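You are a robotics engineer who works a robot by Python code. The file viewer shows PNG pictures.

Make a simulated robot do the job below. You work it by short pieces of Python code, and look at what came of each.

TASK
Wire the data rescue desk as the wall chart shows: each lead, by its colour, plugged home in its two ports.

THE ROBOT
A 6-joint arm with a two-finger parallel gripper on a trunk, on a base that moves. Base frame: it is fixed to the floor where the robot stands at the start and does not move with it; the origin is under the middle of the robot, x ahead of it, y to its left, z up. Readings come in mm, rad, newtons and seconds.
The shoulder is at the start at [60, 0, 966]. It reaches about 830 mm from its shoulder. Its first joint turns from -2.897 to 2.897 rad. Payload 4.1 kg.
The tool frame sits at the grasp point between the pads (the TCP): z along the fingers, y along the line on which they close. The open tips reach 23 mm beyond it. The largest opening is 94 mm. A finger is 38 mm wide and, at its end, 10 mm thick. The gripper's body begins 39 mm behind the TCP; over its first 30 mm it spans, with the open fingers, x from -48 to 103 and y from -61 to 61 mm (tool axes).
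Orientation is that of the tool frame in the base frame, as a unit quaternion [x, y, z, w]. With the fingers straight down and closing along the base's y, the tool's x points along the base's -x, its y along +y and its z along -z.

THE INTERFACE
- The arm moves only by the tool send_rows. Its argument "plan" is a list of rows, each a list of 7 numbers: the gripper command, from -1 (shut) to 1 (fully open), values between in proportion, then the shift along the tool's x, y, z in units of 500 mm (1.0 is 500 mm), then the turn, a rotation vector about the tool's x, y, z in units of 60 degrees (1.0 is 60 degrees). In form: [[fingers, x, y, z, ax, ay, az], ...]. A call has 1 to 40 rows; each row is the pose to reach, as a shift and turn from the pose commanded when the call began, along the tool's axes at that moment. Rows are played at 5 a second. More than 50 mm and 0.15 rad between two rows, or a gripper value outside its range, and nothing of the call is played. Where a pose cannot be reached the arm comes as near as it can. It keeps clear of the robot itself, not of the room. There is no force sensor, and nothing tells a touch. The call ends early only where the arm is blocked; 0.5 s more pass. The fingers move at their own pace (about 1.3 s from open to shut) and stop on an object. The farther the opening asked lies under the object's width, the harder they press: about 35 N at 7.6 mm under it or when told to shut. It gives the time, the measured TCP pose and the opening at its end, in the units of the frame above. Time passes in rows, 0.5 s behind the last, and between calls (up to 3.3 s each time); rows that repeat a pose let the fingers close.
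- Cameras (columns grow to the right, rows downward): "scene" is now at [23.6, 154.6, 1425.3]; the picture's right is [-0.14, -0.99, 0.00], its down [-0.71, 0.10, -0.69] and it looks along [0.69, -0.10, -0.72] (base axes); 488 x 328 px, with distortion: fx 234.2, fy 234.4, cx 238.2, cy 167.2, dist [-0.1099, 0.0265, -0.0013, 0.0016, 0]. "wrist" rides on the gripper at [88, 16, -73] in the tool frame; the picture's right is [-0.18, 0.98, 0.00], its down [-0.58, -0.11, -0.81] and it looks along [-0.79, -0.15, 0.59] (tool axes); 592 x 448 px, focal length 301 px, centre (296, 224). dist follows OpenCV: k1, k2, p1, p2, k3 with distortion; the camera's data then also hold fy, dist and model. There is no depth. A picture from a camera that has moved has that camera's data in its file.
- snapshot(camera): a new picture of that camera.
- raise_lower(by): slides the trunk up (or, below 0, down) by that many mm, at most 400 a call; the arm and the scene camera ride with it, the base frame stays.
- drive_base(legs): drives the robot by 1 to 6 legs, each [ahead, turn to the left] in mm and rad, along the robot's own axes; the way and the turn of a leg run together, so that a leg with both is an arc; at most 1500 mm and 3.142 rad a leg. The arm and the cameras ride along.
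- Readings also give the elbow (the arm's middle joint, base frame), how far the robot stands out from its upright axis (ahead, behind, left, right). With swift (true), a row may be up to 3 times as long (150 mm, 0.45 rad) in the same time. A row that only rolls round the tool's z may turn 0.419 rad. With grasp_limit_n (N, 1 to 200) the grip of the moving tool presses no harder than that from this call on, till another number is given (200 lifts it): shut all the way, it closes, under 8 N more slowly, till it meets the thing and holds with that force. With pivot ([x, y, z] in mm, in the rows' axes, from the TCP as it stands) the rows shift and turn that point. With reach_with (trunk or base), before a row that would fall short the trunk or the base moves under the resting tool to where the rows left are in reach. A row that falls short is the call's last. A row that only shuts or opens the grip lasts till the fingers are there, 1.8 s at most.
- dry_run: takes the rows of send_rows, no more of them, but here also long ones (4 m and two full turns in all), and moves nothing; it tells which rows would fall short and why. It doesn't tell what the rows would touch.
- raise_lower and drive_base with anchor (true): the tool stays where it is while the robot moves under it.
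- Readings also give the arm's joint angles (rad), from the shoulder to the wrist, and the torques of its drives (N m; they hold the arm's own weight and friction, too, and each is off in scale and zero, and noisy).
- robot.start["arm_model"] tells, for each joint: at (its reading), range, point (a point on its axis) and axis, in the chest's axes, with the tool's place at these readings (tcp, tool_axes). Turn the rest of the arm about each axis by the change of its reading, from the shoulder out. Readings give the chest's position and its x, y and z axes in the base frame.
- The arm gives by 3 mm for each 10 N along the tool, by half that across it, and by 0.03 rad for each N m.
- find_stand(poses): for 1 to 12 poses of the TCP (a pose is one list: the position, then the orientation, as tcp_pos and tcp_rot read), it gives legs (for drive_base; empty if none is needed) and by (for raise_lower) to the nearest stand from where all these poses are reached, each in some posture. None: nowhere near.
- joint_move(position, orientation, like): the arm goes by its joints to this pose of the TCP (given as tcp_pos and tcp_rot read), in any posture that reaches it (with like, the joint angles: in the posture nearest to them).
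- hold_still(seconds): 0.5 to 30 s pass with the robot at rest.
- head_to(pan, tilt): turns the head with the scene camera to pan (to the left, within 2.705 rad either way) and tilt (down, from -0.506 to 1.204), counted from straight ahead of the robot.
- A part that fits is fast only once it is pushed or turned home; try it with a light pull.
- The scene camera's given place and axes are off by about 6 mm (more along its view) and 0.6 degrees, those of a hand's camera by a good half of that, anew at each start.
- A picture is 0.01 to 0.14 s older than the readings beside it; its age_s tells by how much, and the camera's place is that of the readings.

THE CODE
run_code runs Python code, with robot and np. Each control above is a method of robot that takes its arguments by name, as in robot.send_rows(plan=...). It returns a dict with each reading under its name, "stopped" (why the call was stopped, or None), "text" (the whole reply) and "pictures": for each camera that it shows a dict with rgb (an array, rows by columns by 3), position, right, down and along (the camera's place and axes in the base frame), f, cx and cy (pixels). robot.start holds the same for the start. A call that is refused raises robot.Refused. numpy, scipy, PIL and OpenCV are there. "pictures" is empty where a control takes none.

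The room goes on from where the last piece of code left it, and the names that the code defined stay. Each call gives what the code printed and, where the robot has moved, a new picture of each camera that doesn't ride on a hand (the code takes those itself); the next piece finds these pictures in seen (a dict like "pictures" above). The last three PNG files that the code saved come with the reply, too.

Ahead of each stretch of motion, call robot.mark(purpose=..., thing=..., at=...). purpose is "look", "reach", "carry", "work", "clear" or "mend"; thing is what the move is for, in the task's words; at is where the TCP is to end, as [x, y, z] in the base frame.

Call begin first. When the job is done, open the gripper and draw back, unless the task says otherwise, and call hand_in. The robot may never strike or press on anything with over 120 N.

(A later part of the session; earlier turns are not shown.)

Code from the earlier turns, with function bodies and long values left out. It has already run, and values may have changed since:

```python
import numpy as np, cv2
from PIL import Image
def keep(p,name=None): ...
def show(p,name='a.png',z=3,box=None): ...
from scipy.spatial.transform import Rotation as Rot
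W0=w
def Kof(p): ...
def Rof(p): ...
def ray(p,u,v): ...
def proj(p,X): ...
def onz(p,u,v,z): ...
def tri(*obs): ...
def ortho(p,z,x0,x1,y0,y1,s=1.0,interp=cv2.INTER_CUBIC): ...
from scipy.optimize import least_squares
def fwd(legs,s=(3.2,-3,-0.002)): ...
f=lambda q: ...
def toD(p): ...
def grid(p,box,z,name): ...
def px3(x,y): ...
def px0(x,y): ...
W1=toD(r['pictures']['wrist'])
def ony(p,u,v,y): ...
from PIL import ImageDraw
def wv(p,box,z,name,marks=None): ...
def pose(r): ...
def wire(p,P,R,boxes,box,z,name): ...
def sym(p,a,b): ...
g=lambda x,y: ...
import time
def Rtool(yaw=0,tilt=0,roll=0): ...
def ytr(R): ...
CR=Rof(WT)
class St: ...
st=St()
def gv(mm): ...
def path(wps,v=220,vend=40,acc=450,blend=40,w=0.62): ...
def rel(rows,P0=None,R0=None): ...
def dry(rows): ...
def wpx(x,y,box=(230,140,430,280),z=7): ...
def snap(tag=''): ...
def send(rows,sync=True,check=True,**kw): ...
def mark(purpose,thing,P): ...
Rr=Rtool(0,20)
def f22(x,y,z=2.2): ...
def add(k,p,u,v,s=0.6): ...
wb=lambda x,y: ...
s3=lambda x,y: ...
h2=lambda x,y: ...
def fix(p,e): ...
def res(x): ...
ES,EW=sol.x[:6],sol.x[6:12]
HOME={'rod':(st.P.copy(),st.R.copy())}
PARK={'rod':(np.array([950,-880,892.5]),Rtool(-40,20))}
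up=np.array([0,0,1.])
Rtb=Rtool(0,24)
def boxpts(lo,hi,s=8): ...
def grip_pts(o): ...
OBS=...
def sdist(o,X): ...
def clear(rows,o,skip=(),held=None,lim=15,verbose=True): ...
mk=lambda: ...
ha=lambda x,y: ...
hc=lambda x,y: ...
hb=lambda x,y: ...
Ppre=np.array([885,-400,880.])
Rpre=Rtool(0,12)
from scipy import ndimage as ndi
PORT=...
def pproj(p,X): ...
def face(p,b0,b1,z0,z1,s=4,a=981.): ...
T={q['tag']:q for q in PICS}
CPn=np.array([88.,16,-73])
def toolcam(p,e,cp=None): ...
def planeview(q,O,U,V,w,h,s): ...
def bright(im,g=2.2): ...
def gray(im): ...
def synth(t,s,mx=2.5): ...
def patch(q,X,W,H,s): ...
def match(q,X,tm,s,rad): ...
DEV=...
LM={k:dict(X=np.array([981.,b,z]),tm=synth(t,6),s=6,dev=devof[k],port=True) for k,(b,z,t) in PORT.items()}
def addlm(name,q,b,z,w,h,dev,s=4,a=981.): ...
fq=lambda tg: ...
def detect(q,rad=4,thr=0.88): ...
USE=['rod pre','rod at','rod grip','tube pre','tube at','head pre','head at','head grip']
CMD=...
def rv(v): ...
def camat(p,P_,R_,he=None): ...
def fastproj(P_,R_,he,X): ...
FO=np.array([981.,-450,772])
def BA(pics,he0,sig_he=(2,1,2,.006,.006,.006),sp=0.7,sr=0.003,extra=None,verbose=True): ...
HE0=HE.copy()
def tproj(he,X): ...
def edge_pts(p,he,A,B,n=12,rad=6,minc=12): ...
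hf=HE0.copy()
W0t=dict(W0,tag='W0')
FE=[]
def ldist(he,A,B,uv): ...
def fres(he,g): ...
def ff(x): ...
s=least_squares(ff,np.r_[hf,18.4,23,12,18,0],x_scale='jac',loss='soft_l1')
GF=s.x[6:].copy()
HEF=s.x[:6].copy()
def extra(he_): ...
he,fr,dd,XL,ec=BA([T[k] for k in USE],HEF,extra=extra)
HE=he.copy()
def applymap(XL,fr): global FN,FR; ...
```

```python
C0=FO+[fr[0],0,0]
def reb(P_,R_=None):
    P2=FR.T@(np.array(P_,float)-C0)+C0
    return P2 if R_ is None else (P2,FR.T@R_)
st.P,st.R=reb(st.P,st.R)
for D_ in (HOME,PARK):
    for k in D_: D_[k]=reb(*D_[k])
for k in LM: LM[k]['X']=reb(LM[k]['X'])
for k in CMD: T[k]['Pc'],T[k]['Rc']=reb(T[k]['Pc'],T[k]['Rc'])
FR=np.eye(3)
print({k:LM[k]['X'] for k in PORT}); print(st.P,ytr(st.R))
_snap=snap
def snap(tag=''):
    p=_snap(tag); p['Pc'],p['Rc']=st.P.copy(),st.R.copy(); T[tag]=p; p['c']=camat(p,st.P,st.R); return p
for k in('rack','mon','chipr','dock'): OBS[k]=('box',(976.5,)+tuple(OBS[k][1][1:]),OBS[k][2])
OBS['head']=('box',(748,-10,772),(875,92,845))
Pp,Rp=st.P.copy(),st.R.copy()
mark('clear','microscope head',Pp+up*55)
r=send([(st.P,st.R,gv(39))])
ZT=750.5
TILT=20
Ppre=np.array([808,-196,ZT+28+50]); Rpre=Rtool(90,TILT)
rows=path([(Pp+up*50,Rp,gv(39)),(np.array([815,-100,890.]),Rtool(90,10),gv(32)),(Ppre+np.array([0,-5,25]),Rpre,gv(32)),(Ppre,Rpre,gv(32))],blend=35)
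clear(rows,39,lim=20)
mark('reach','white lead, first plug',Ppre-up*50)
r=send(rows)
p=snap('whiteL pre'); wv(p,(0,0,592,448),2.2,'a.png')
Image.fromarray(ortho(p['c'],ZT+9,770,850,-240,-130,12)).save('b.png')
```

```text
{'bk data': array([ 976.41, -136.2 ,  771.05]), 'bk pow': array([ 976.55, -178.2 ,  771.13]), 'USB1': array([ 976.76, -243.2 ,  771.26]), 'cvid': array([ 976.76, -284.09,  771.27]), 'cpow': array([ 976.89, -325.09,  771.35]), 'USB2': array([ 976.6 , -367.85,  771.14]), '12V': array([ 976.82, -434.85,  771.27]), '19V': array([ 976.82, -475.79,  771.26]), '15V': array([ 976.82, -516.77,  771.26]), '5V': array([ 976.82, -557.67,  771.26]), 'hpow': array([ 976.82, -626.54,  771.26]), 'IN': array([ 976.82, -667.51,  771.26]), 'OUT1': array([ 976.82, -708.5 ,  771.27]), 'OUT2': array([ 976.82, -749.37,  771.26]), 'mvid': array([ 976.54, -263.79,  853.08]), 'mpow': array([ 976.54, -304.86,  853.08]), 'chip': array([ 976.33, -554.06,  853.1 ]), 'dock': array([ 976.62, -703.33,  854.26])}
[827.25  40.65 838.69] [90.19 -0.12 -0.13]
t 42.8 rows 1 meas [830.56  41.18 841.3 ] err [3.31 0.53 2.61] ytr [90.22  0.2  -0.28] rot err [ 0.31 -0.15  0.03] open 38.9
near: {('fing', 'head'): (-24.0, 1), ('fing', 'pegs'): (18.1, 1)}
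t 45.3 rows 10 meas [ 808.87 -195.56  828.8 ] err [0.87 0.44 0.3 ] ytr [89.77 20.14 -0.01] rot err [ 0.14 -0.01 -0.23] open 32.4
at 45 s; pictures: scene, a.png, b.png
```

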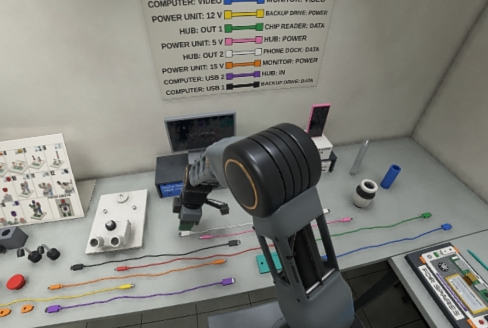

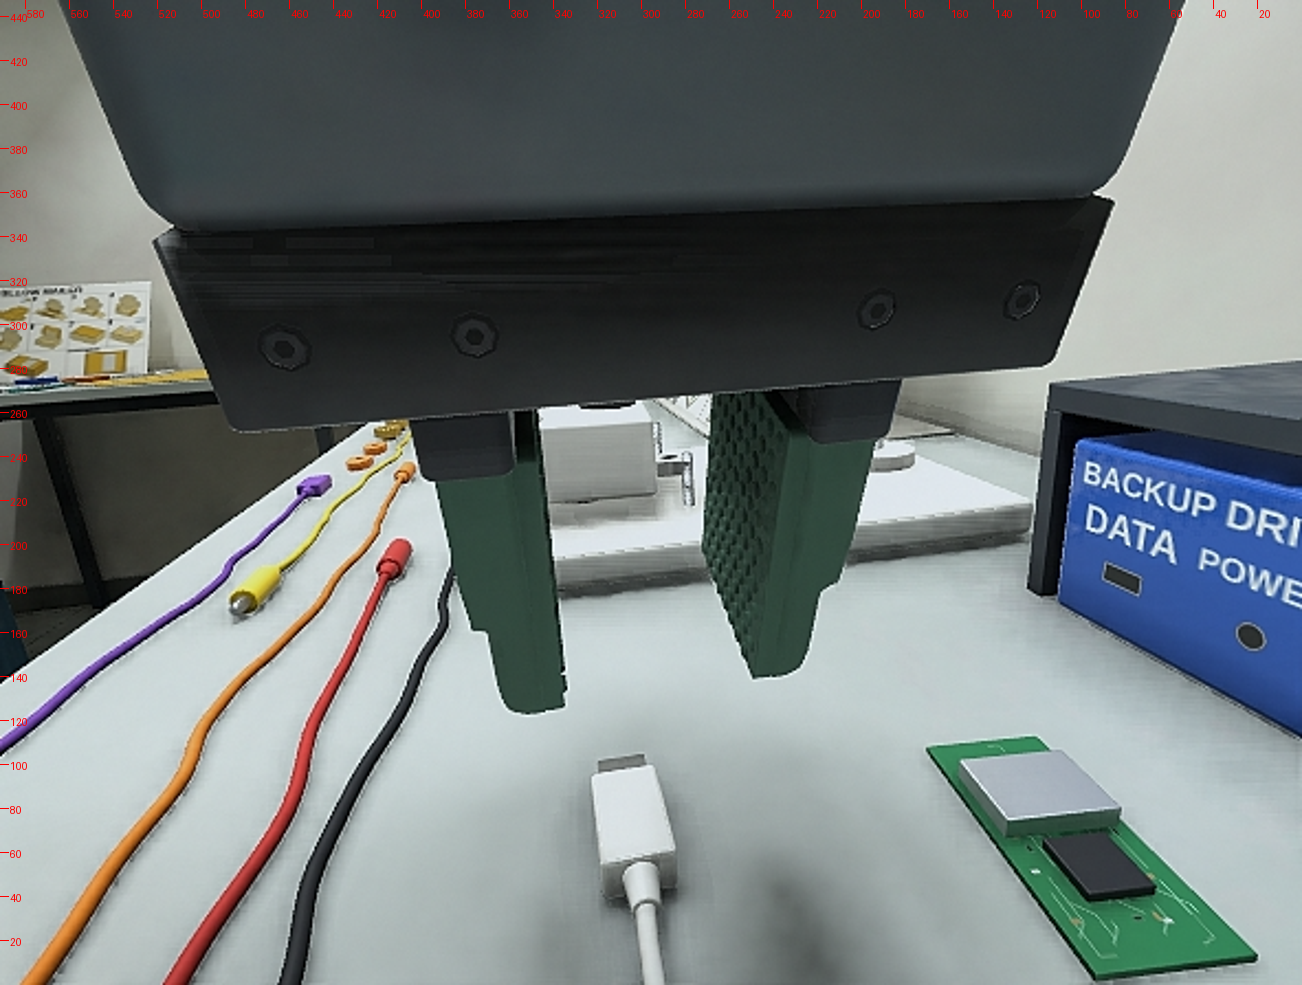

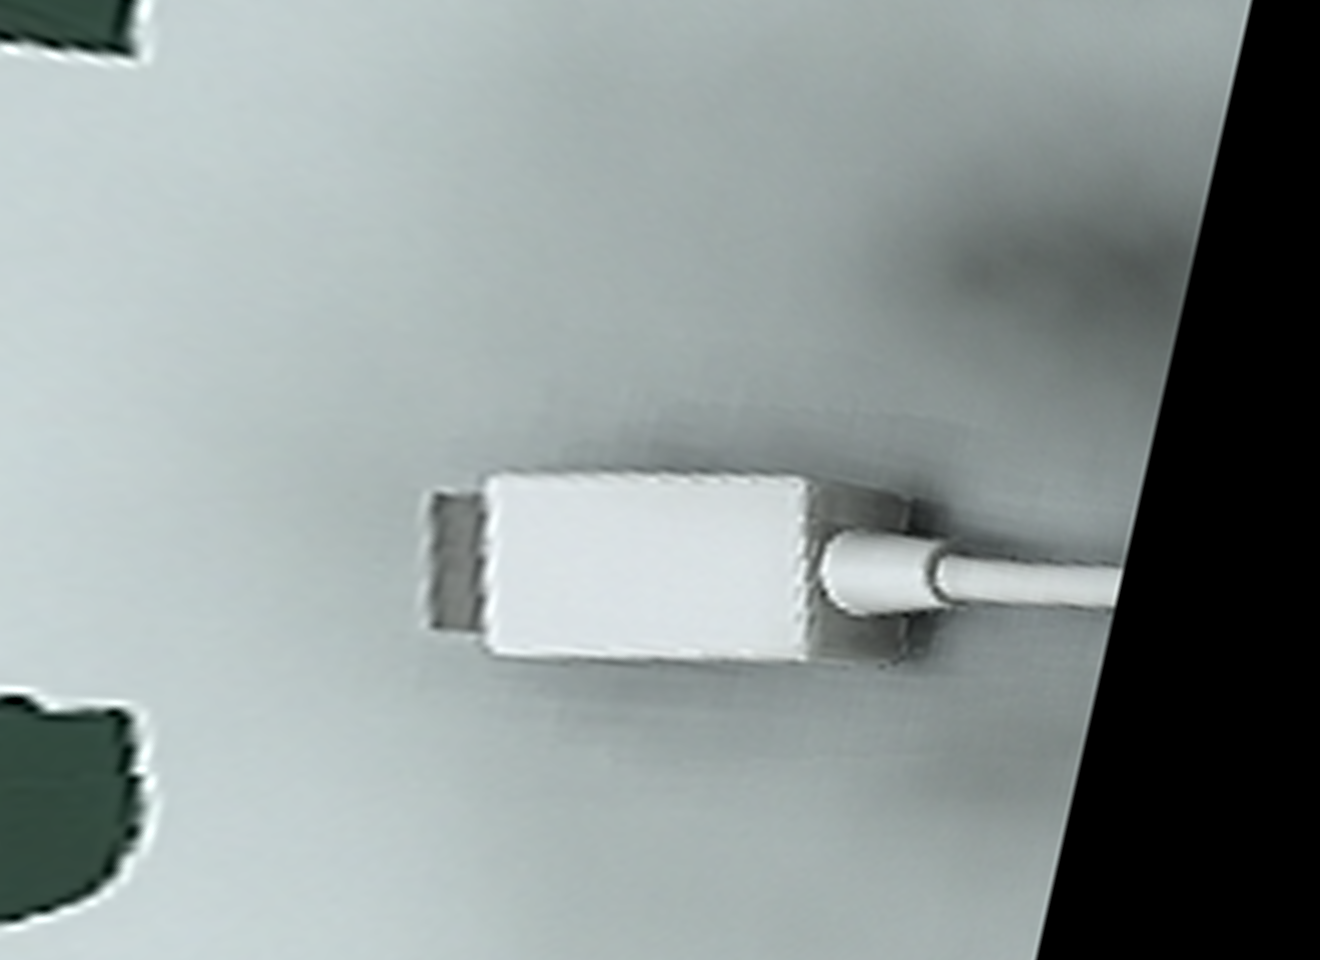

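```python
SC=fix(toD(robot.snapshot(camera='scene')['pictures']['scene']),ES)
box=(168,165,240,238); z=14
im=Image.fromarray(bright(SC['rgb'],1.7)).crop(box).resize(((box[2]-box[0])*z,(box[3]-box[1])*z),Image.BICUBIC); im.save('b.png'); d=ImageDraw.Draw(im)
def wb_(lo,hi,col):
    C=np.array([[ (lo,hi)[i][0],(lo,hi)[j][1],(lo,hi)[k][2]] for i in(0,1) for j in(0,1) for k in(0,1)],float)
    uv=(proj(SC,C@st.R.T+st.P)+.5-np.array(box[:2]))*z
    for a in range(8):
        for b in(1,2,4):
            if not a&b: d.line([*uv[a],*uv[a|b]],fill=col)
wb_((-19,16,-29),(19,28,23),(255,255,0)); wb_((-37,-45,-58),(25,45,-39),(255,0,0)); wb_((-48,-15,-85),(-33,15,-60),(0,255,255)); wb_((82,10,-78),(94,22,-66),(255,0,255))
im.save('a.png')
```

```text
at 45 s; pictures: b.png, a.png
```

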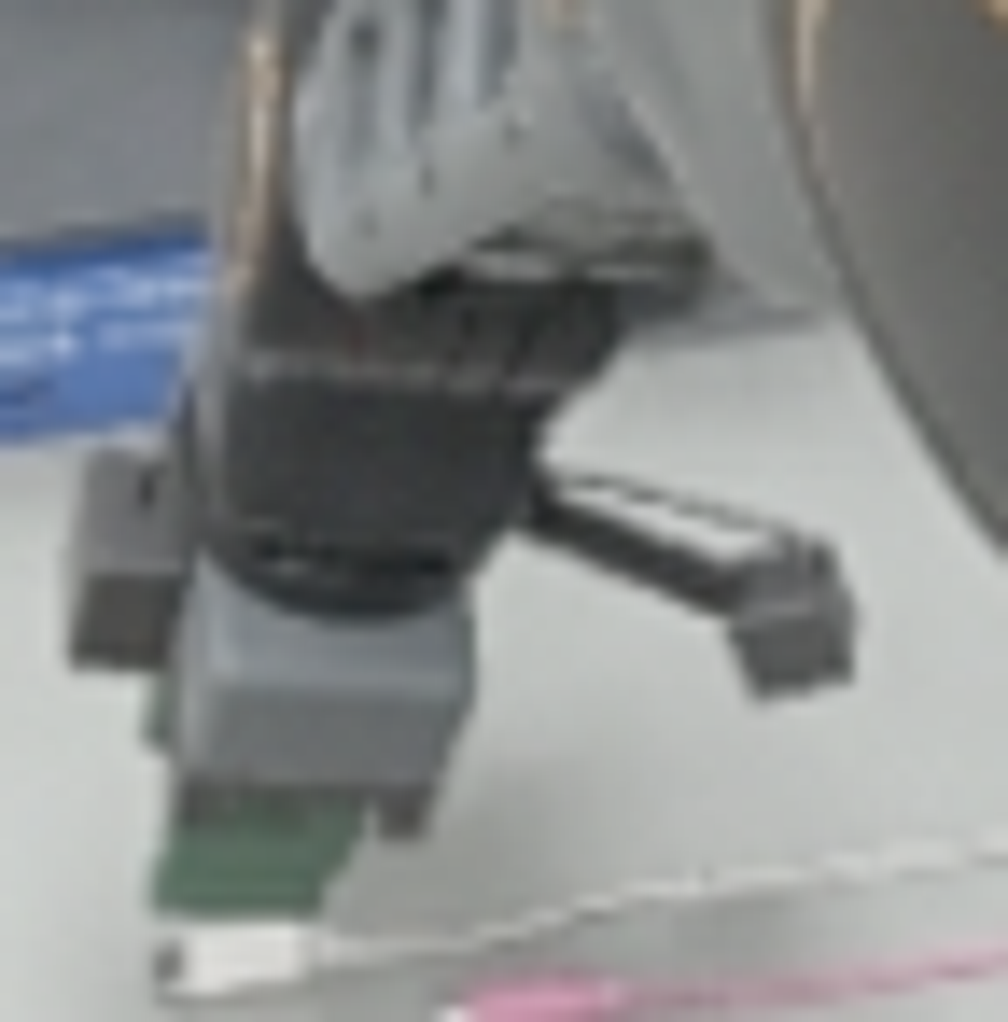

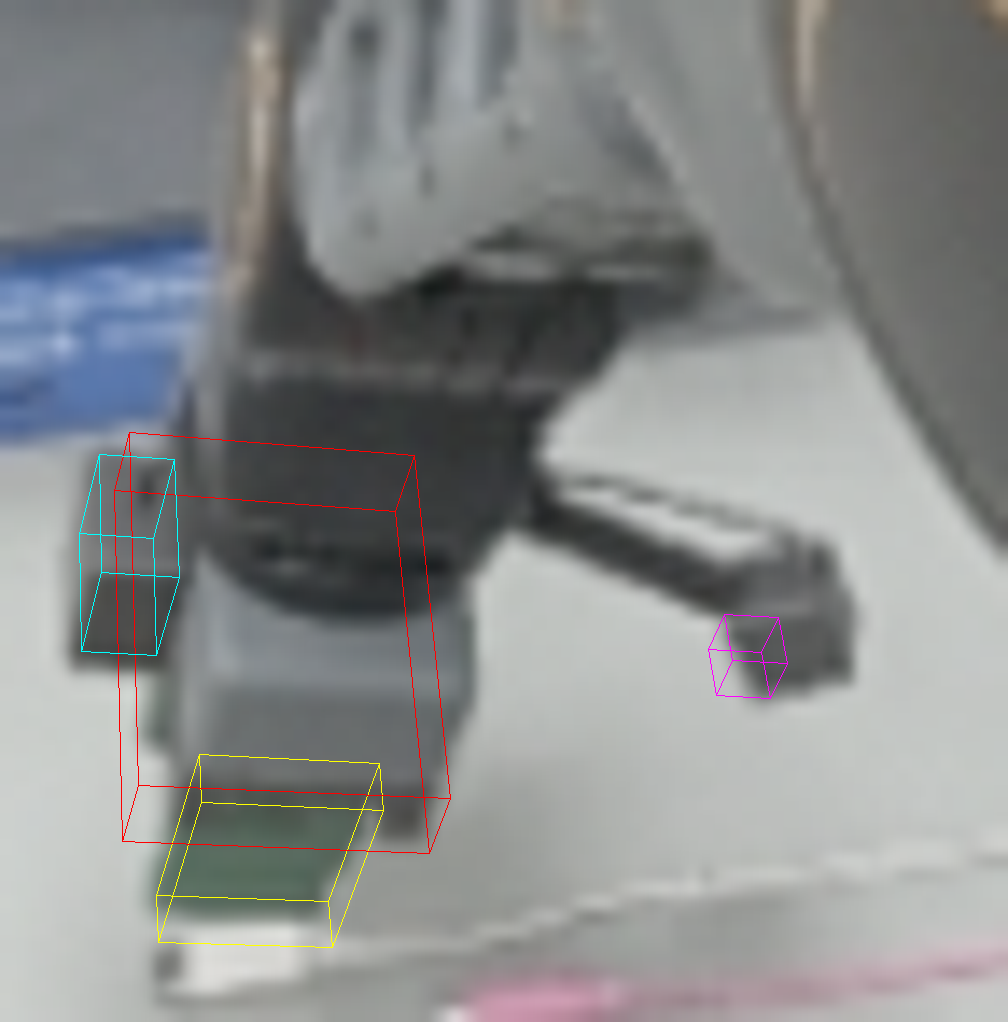

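```python
def grip_pts(o):
    h=o/2; return {'fing':np.r_[boxpts((-19,h,5),(19,h+10,23),5),boxpts((-19,-h-10,5),(19,-h,23),5),boxpts((-19,h,-39),(19,h+13.5,5)),boxpts((-19,-h-13.5,-39),(19,-h,5))],
    'body':boxpts((-28,-46,-90),(26,46,-39)),'bump':boxpts((-48,-16,-85),(-28,16,-56)),'cam':np.r_[boxpts((80,0,-100),(108,34,-58)),boxpts((26,0,-115),(80,25,-80))],'wrist':boxpts((-35,-40,-220),(42,40,-90),15)}
def tipdrop(t): t=np.radians(t); return 18.4*np.sin(t)+23*np.cos(t)
def tipfwd(t): t=np.radians(t); return 18.4*np.cos(t)+23*np.sin(t)
def fdir(yaw): return np.array([np.cos(np.radians(yaw)),np.sin(np.radians(yaw)),0])
yaw=90.6; F=np.array([802.8,-170.6,ZT])
Pg=F-fdir(yaw)*(tipfwd(20)+3)+up*tipdrop(20); Rg=Rtool(yaw,20)
r=send(path([(Pg+up*6,Rg,gv(32))],v=90,vend=15)); print(r['joint torques'])
p=snap('whiteL low'); wv(p,(200,60,420,260),5.5,'a.png')
Image.fromarray(ortho(p['c'],ZT+9,770,850,-240,-130,12)).save('b.png')
```

```text
t 46.5 rows 4 meas [ 803.76 -198.14  785.5 ] err [0.67 0.61 1.09] ytr [90.34 19.98 -0.08] rot err [-0.02 -0.08 -0.26] open 32.4
[0.23, -15.33, -0.46, -5.55, 0.08, 0.19, 0.08]
at 46 s; pictures: scene, a.png, b.png
```

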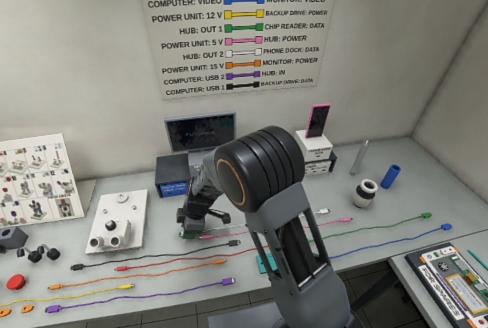

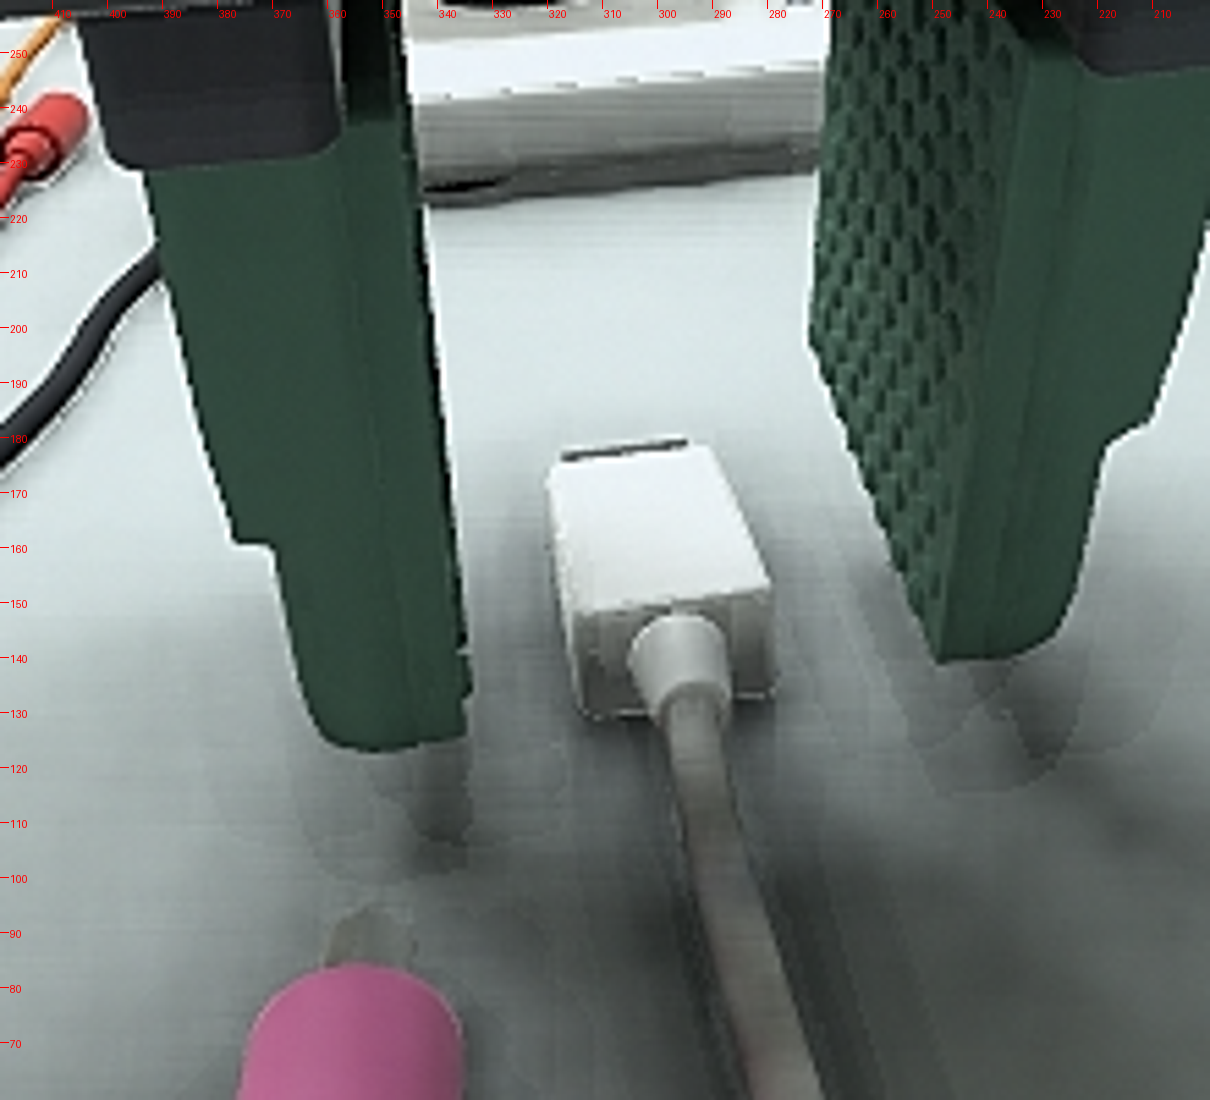

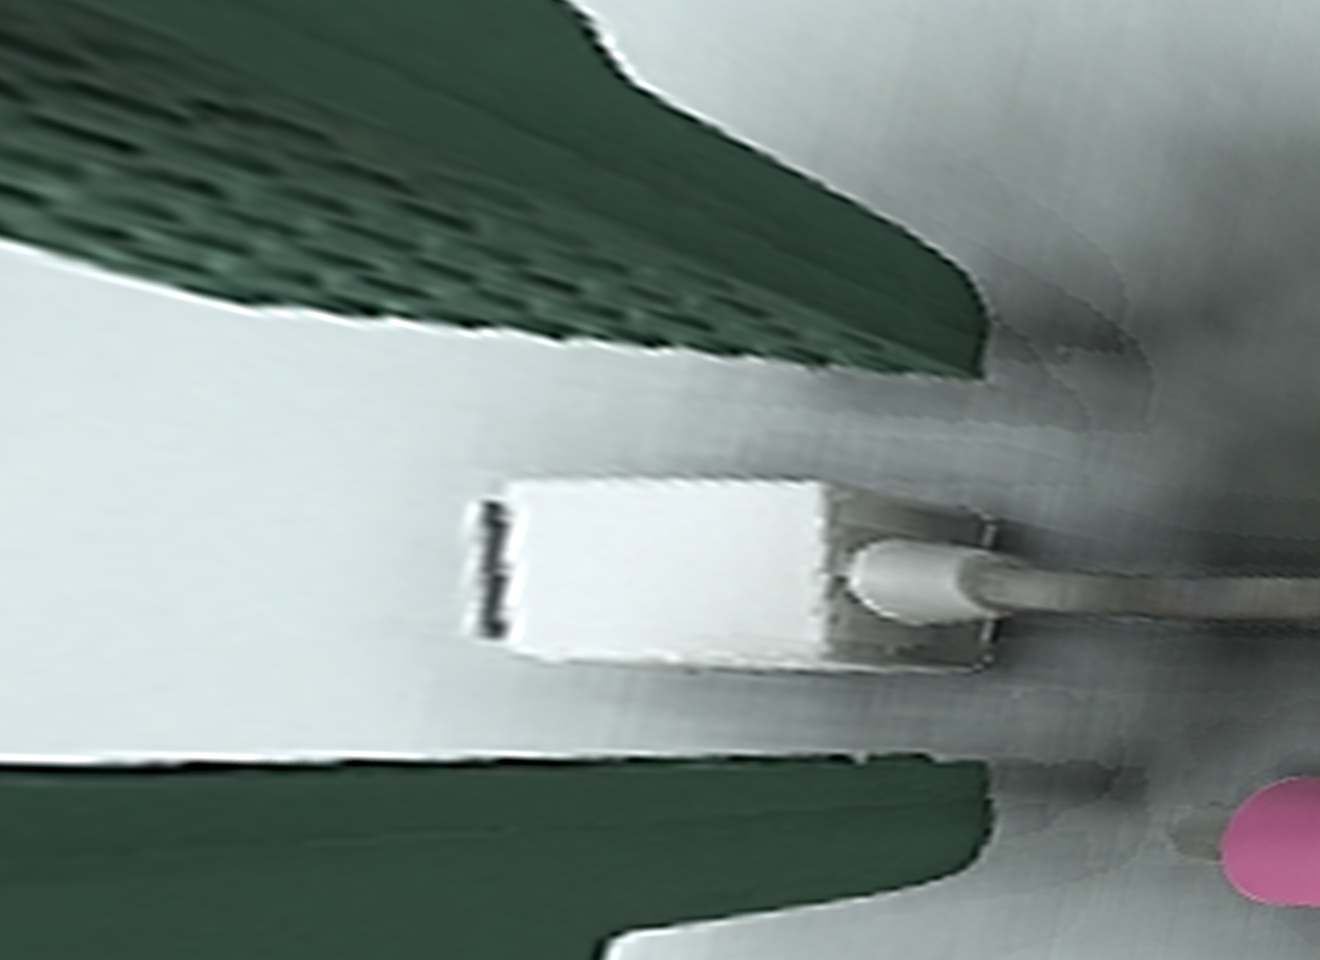

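```python
def hit_box(o,d,lo,hi):
    with np.errstate(divide='ignore',invalid='ignore'):
        t1=(np.array(lo)-o)/d; t2=(np.array(hi)-o)/d
    tn=np.minimum(t1,t2); t=tn.max(1); ok=(t<np.maximum(t1,t2).min(1))&(t>0)
    n=np.zeros_like(d); ax=tn.argmax(1); i=np.arange(len(d)); n[i,ax]=-np.sign(d[i,ax]); return np.where(ok,t,np.inf),n
def hit_cone(o,d,x0,x1,r0,r1):
    k=(r1-r0)/(x1-x0); ro=r0+k*(o[0]-x0)
    A=d[:,1]**2+d[:,2]**2-(k*d[:,0])**2; B=o[1]*d[:,1]+o[2]*d[:,2]-ro*k*d[:,0]; C=o[1]**2+o[2]**2-ro**2
    D=B*B-A*C
    with np.errstate(divide='ignore',invalid='ignore'):
        t=(-B-np.sqrt(D))/A; X=o+t[:,None]*d; t=np.where((D>0)&(X[:,0]>=x0)&(X[:,0]<=x1)&(t>0),t,np.inf)
        n=np.nan_to_num(X*[0,1,1]/np.hypot(X[:,1],X[:,2])[:,None])
        for xc,rc,sg in((x0,r0,-1),(x1,r1,1)):
            if (o[0]-xc)*sg>0:
                tc=(xc-o[0])/d[:,0]; Y=o+tc[:,None]*d; m=(np.hypot(Y[:,1],Y[:,2])<rc)&(tc>0)&(tc<t); t=np.where(m,tc,t); n[m]=[sg,0,0]
    return t,n
DIM={'u':dict(L=27,W=15.6,H=8.8,nl=9,nw=12,nh=4.5,rl=8,r0=3.3,r1=2.5),'h':dict(L=27,W=19,H=9,nl=9,nw=14,nh=4.5,rl=8,r0=3.3,r1=2.5),'b':dict(L=27,W=11,H=11,nl=9,nw=5.5,nh=5.5,rl=8,r0=3.3,r1=2.5)}
def parts_hit(t,D,o,d):
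    if t=='b': H=[hit_cone(o,d,-D['L'],0,D['W']/2,D['W']/2),hit_cone(o,d,0,D['nl'],D['nw']/2,D['nw']/2)]
    else: H=[hit_box(o,d,(-D['L'],-D['W']/2,-D['H']/2),(0,D['W']/2,D['H']/2)),hit_box(o,d,(0,-D['nw']/2,-D['nh']/2),(D['nl'],D['nw']/2,D['nh']/2))]
    H.append(hit_cone(o,d,-D['L']-D['rl'],-D['L'],D['r1'],D['r0'])); H.append(hit_cone(o,d,-D['L']-D['rl']-30,-D['L']-D['rl'],1.75,1.75))
    return H
class View:
    """pixels round a plug; everything in the tool frame of that picture"""
    def __init__(s,p,t,Fp,Rp,op,pad=4,ss=3,D=None):
        D=D or DIM[t]; s.t=t; s.p=p
        C=np.array([[x,y*D['W']/2,z*D['H']/2] for x in(-D['L']-D['rl']+1,-D['L'],0,D['nl']) for y in(-1,1) for z in(-1,1)])
        C[:4,1:]*=0.4; C[-4:,1:]*=0.7
        uv=tproj(HE,C@Rp.T+Fp); u0,v0=np.maximum(np.floor(uv.min(0))-pad-3,0).astype(int); u1,v1=np.minimum(np.ceil(uv.max(0))+pad+4,[592,448]).astype(int)
        s.box=(u0,v0,u1,v1); s.ss=ss; s.h,s.w=v1-v0,u1-u0
        U,V=np.meshgrid(u0+(np.arange(s.w*ss)+.5)/ss-.5,v0+(np.arange(s.h*ss)+.5)/ss-.5)
        s.d=np.stack([(U-296)/301.3,(V-224)/301.3,np.ones_like(U)],-1).reshape(-1,3)@(CR@rv(HE[3:])).T; s.o=HE[:3].copy()
        m=np.zeros((s.h,s.w),np.uint8); cv2.fillConvexPoly(m,cv2.convexHull(np.round(uv-[u0,v0]).astype(np.int32)),1); m=cv2.dilate(m,cv2.getStructuringElement(cv2.MORPH_ELLIPSE,(2*pad+1,)*2))
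        s.tf=np.minimum(hit_box(s.o,s.d,(-18.6,op/2,-39),(18.6,op/2+10,23))[0],hit_box(s.o,s.d,(-18.6,-op/2-10,-39),(18.6,-op/2,23))[0])
        s.m=m>0; s.img=cv2.GaussianBlur(p['rgb'][v0:v1,u0:u1].astype(np.float32),(0,0),0.8)
        uu,vv=np.meshgrid(np.linspace(-1,1,s.w),np.linspace(-1,1,s.h)); s.poly=[np.ones_like(uu),uu,vv,uu*uu,uu*vv,vv*vv]
        s.ao=None
    def dn(s,a): return cv2.GaussianBlur(cv2.resize(a.reshape(s.h*s.ss,s.w*s.ss).astype(np.float32),(s.w,s.h),interpolation=cv2.INTER_AREA),(0,0),0.85)
    def res(s,Fp,Rp,D=None,ret=False):
        D=D or DIM[s.t]; H=parts_hit(s.t,D,Rp.T@(s.o-Fp),s.d@Rp); ts=np.stack([h[0] for h in H]+[s.tf]); lab=np.where(np.isfinite(ts.min(0)),ts.argmin(0),-1)
        B=[]
        for i,(t_,n) in enumerate(H):
            m=(lab==i)
            if i==0 and s.t!='b': fs=[m&(n[:,2]>.5),m&(n[:,0]<-.5),m&(abs(n[:,1])>.5)]
            elif i==0: side=m&(abs(n[:,0])<.5); fs=[side,side*n[:,1],side*n[:,2],m&~side]
            elif i==1: fs=[m]
            else: fs=[m,m*n[:,2]]
            for j,f_ in enumerate(fs):
                b=s.dn(f_); B.append(b)
                if i==0 and (j==0 or (j==1 and s.t!='b') or j==3): B+=[b*s.poly[1],b*s.poly[2]]
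        fg=s.dn(lab==4); B+=[fg,fg*(s.poly[1]>0)]; bg=s.dn(lab<0); B+=[bg*q_ for q_ in s.poly]
        if s.ao is None:
            k=s.dn((lab>=0)&(lab<4)); s.ao=[np.roll(cv2.GaussianBlur(k,(0,0),sg),-sh,0) for sg,sh in((4,3),(8,6))]
        B+=[bg*a for a in s.ao]
        A=np.stack([b[s.m] for b in B],1).astype(float); y=s.img[s.m].astype(float)
        c=np.linalg.solve(A.T@A+1e-2*np.eye(A.shape[1]),A.T@y); r_=A@c-y
        if ret: return np.clip(np.stack(B,-1)@c,0,255)
        return r_.ravel()
def gn(f,x0,steps,it=8,cl=None):
    x=np.array(x0,float); steps=np.array(steps,float); r_=f(x); cost=lambda r_:np.sum(np.sqrt(1+r_**2)-1); c0=cost(r_); lam=1e-3
    for _ in range(it):
        J=np.stack([(f(x+np.eye(len(x))[i]*steps[i])-f(x-np.eye(len(x))[i]*steps[i]))/2 for i in range(len(x))],1); w=1/np.sqrt(1+r_**2)
        Hh=J.T@(J*w[:,None]); g=J.T@(w*r_); ok=False
        for k in range(4):
            dx=-np.linalg.solve(Hh+lam*np.diag(np.diag(Hh))+1e-9*np.eye(len(x)),g)
            best=None
            for mlt in(1,2.5):
                r2=f(x+dx*steps*mlt); c2=cost(r2)
                if c2<c0 and (best is None or c2<best[0]): best=(c2,r2,mlt)
            if best: c0,r_=best[:2]; x=x+dx*steps*best[2]; ok=True; lam/=3; break
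            lam*=20
        if not ok or np.abs(dx).max()<0.08: break
    return x,c0
def Rz(y): return Rot.from_euler('z',y,degrees=True).as_matrix()
def intool(p,F_,R_,dP=0): return p['Rc'].T@(F_-p['Pc']-dP),p['Rc'].T@R_
def overlay(p,t,Fp,Rp,name,z=9,D=None,extra=()):
    D=D or DIM[t]; segs=[]
    def bx(x0,x1,w,h):
        C=np.array([[x,y*w/2,zz*h/2] for x in(x0,x1) for y in(-1,1) for zz in(-1,1)]); segs.extend([(C[a],C[a|b]) for a in range(8) for b in(1,2,4) if not a&b])
    def ci(x,r_):
        C=[np.array([x,r_*np.cos(a),r_*np.sin(a)]) for a in np.linspace(0,2*np.pi,25)]; segs.extend(zip(C[:-1],C[1:]))
    if t=='b': ci(0,D['W']/2); ci(-D['L'],D['W']/2); ci(D['nl'],D['nw']/2)
    else: bx(-D['L'],0,D['W'],D['H']); bx(D['nl'],D['nl'],D['nw'],D['nh'])
    ci(-D['L']-D['rl'],D['r1'])
    uv=tproj(HE,np.array(segs).reshape(-1,3)@Rp.T+Fp); c=uv.mean(0).astype(int); box=(c[0]-55,c[1]-50,c[0]+55,c[1]+50)
    im=Image.fromarray(bright(p['rgb'],1.25)).crop(box).resize((110*z,100*z),Image.BICUBIC).rotate(180); d=ImageDraw.Draw(im)
    xy=((np.array(box[2:])-uv-.5)*z).reshape(-1,4)
    for l in xy: d.line(l.tolist(),fill=(255,0,255) )
    for E in extra:
        e=(np.array(box[2:])-tproj(HE,E)-.5)*z; d.line(e.ravel().tolist(),fill=(0,255,255))
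    if name: im.save(name)
    return im
pa,pb=T['whiteL pre'],T['whiteL low']
F0_=np.array([802.8,-168,752.7]); 
Va=View(pa,'u',*intool(pa,F0_,Rz(90.6)),32.4); Vb=View(pb,'u',*intool(pb,F0_,Rz(90.6)),32.4)
names=['L','W','H','nl','nw','rl','r0','r1']
def f(x):
    D=dict(DIM['u'],**dict(zip(names,x[7:]))); R_=Rz(x[3])
    return np.r_[Va.res(*intool(pa,x[:3],R_,x[4:7]),D)/8,Vb.res(*intool(pb,x[:3],R_),D)/8,x[4:7]/0.6*4]
t0=time.time(); x,c=gn(f,np.r_[F0_,90.6,0,0,0,[DIM['u'][n] for n in names]],[.2,.2,.2,.5,.2,.2,.2]+[.25]*8,it=14); print(time.time()-t0,c,x[:7],dict(zip(names,x[7:].round(2))))
D=dict(DIM['u'],**dict(zip(names,x[7:])))
overlay(pa,'u',*intool(pa,x[:3],Rz(x[3]),x[4:7]),'a.png',D=D); overlay(pb,'u',*intool(pb,x[:3],Rz(x[3])),'b.png',D=D)
```

```text
16.098868131637573 4856.656600735534 [ 803.16 -169.23  752.78   88.66   -0.15   -0.57    0.05] {'L': np.float64(27.16), 'W': np.float64(15.18), 'H': np.float64(10.87), 'nl': np.float64(8.55), 'nw': np.float64(11.9), 'rl': np.float64(7.48), 'r0': np.float64(4.13), 'r1': np.float64(2.63)}
at 46 s; pictures: a.png, b.png
```

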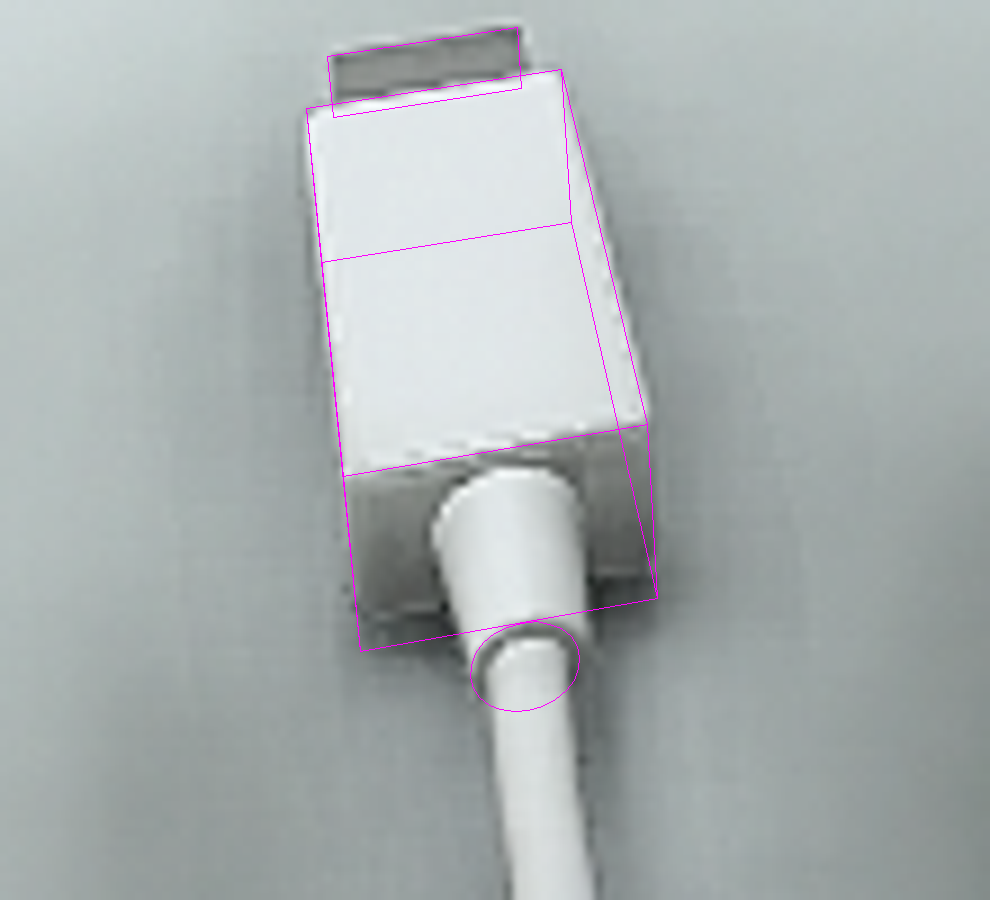

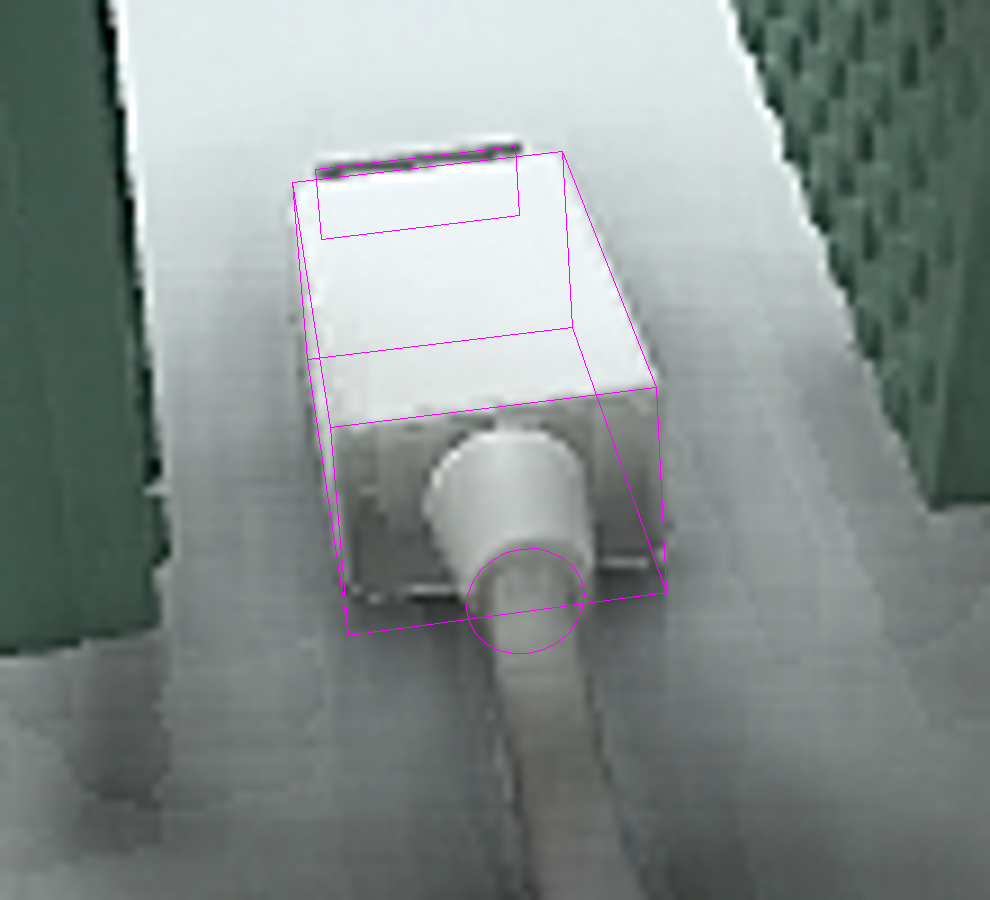

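```python
ZT=749.0
yaw=89.6; F=np.array([803.1,-169.3,ZT])
Pg=F-fdir(yaw)*(tipfwd(20)+2.5)+up*(tipdrop(20)-0.6); Rg=Rtool(yaw,20)
r=send(path([(Pg,Rg,gv(32))],v=25,vend=10)); print(r['joint torques'])
p=snap('whiteL at'); wv(p,(200,60,420,260),5.5,'a.png')
DIM['u'].update(L=27,W=15.4,H=9.6,nl=8.6,nw=12,rl=7.6,r0=4,r1=2.7)
def fitplug(p,t,F_,yaw,op,free=(0,1,2,3),it=8,pad=4):
    """plug lying level; F_ = centre of the body's front face in the desk frame (by the commanded pose)"""
    x0=np.r_[F_,yaw]; free=list(free)
    for rep in range(2):
        V=View(p,t,*intool(p,x0[:3],Rz(x0[3])),op,pad=pad+(3 if rep==0 else 0),ss=2 if rep==0 else 3)
        def f(y):
            x=x0.copy(); x[free]=y; return V.res(*intool(p,x[:3],Rz(x[3])))/(16 if rep==0 else 8)
        y,c=gn(f,x0[free],np.array([.2,.2,.2,.6])[free]*(2 if rep==0 else 1),it=it); x0[free]=y
    return x0[:3],x0[3],c/V.m.sum()
for q in (pa,pb,p):
    Ff,yf,c=fitplug(q,'u',[803.1,-169.3,753.5],89.5,32.4); print(q['tag'],Ff,yf,c)
overlay(p,'u',*intool(p,Ff,Rz(yf)),'b.png')
```

```text
t 47.3 rows 2 meas [ 803.24 -195.64  777.4 ] err [0.34 1.31 1.09] ytr [89.51 20.04 -0.03] rot err [ 0.04 -0.03 -0.09] open 32.4
[0.06, -14.28, -0.42, -5.22, 0.03, 0.1, 0.06]
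whiteL pre [ 803.2  -169.91  754.21] 88.5914859957836 1.07977488383435
whiteL low [ 803.08 -169.04  753.1 ] 89.0201933906432 0.8944352464479192
whiteL at [ 803.73 -168.46  751.65] 89.05952410436554 0.9812785184982024
at 47 s; pictures: scene, a.png, b.png
```

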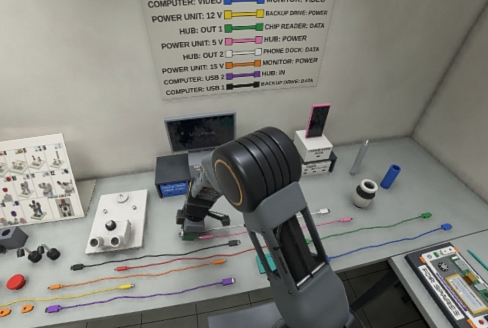

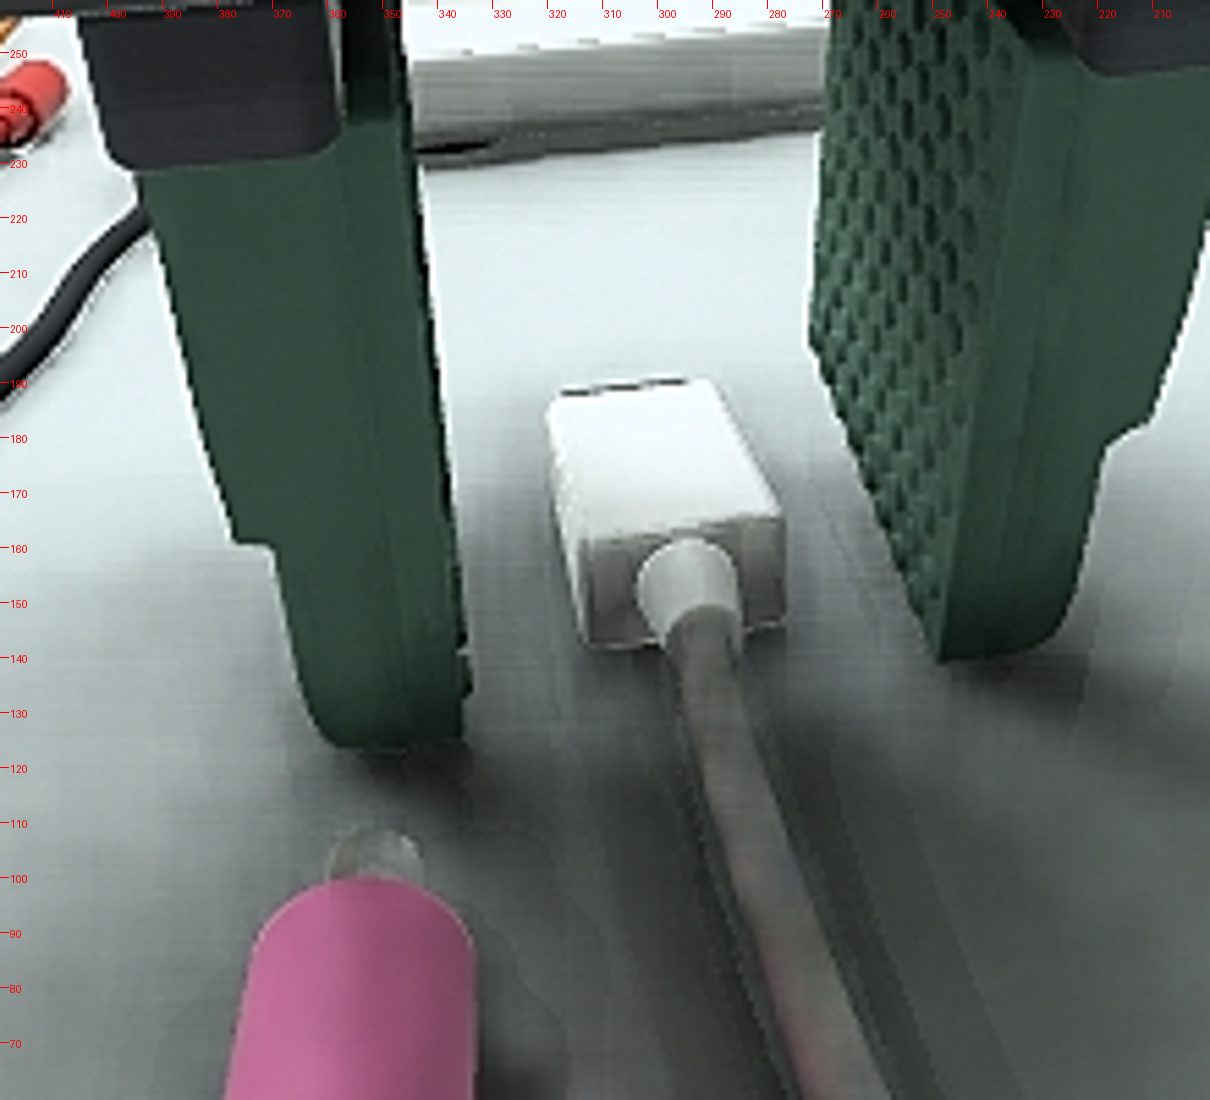

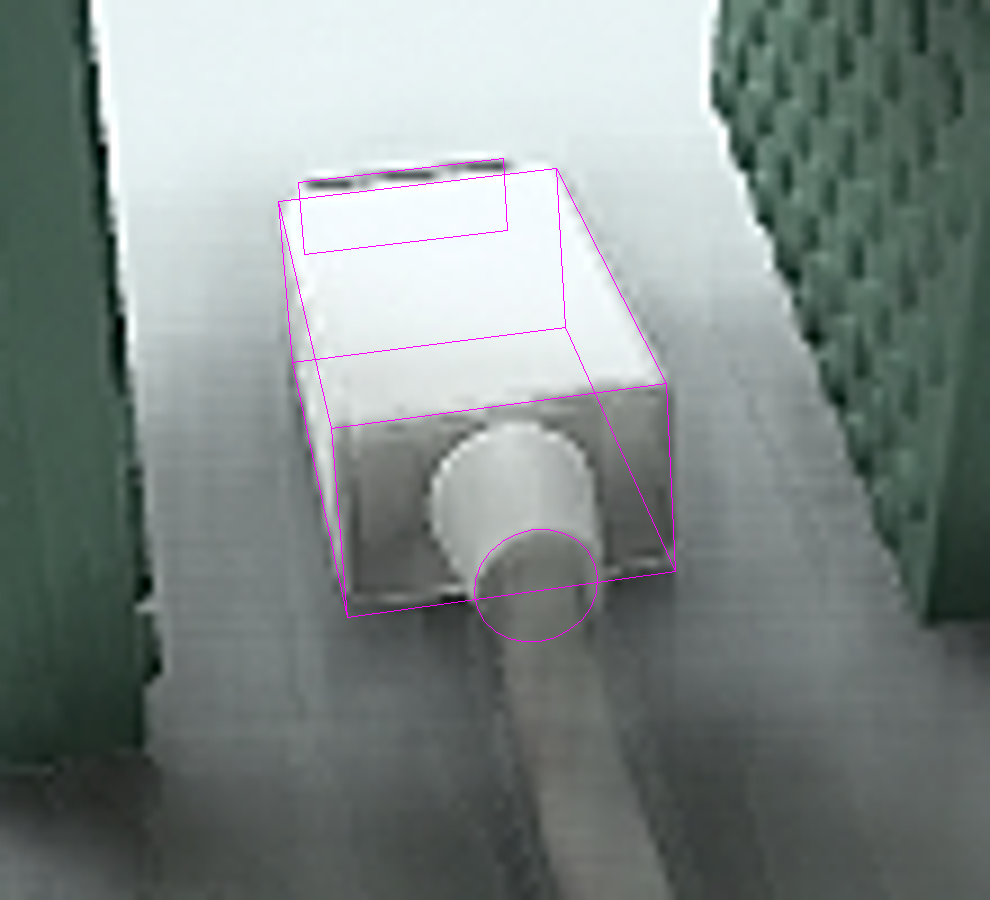

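```python
r=send([(st.P,st.R,-1.0)]); print(r['joint torques'])
p=snap('whiteL grip'); wv(p,(240,100,380,230),8,'a.png')
```

```text
t 48.3 rows 1 meas [ 803.5  -195.83  777.4 ] err [0.59 1.12 1.09] ytr [89.52 19.88 -0.01] rot err [-0.12 -0.01 -0.08] open 14.8
[0.19, -14.26, -0.51, -4.35, 0.1, 0.06, 0.02]
at 48 s; pictures: scene, a.png
```

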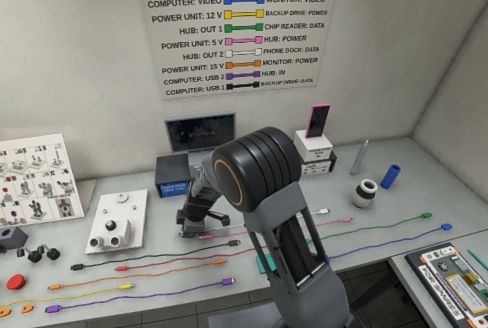

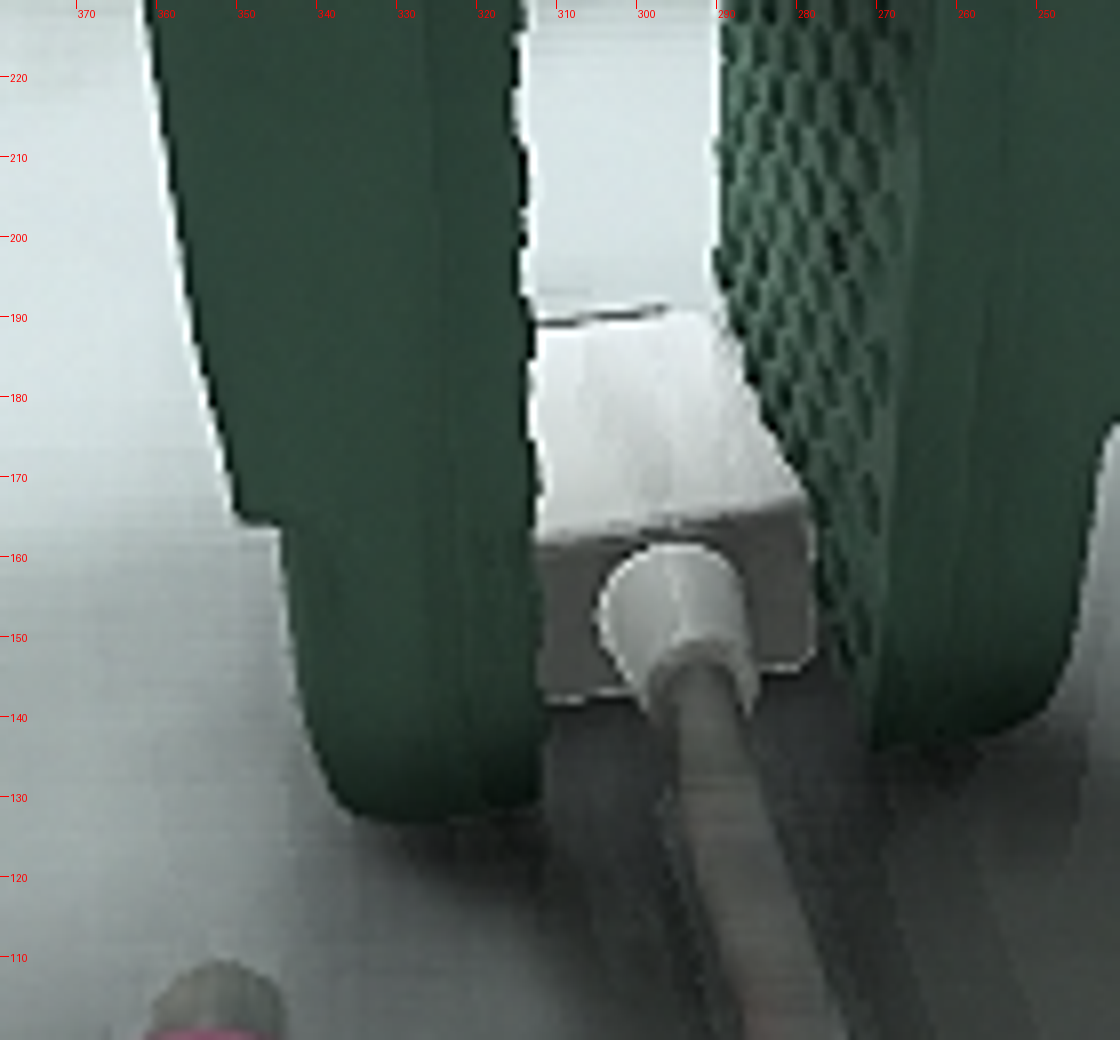

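```python
FA=976.8
port=LM['OUT2']['X']; R0=Rtool(0,20)
Ppi=np.array([FA-28-8.6-8,port[1],port[2]+24.2])
P0_=st.P.copy()
rows=path([(P0_+up*55,st.R,-1),(np.array([885,-330,865.]),Rtool(55,20),-1),(np.array([900,-690,850.]),Rtool(5,20),-1),(Ppi+[-22,0,12],R0,-1),(Ppi,R0,-1)],v=200,vend=20,blend=45)
clear(rows,15,lim=25)
mark('carry','white lead to HUB: OUT 2',Ppi+[16.6,0,0])
r=send(rows); print(r['joint torques'])
p=snap('OUT2 pre'); wv(p,(0,0,592,448),2.2,'a.png'); wv(p,(240,100,380,230),8,'b.png')
```

```text
near: {('fing', 'rack'): (18.6, 20), ('fing', 'table'): (3.9, 1), ('bump', 'dock'): (18.3, 20)}
t 52.8 rows 20 meas [ 932.69 -750.63  795.9 ] err [ 0.49 -1.26  0.44] ytr [ 0.05 19.98  0.05] rot err [0.05 0.02 0.05] open 14.8
[-0.1, -20.62, -0.31, -7.4, 0.16, -0.2, 0.07]
at 53 s; pictures: scene, a.png, b.png
```

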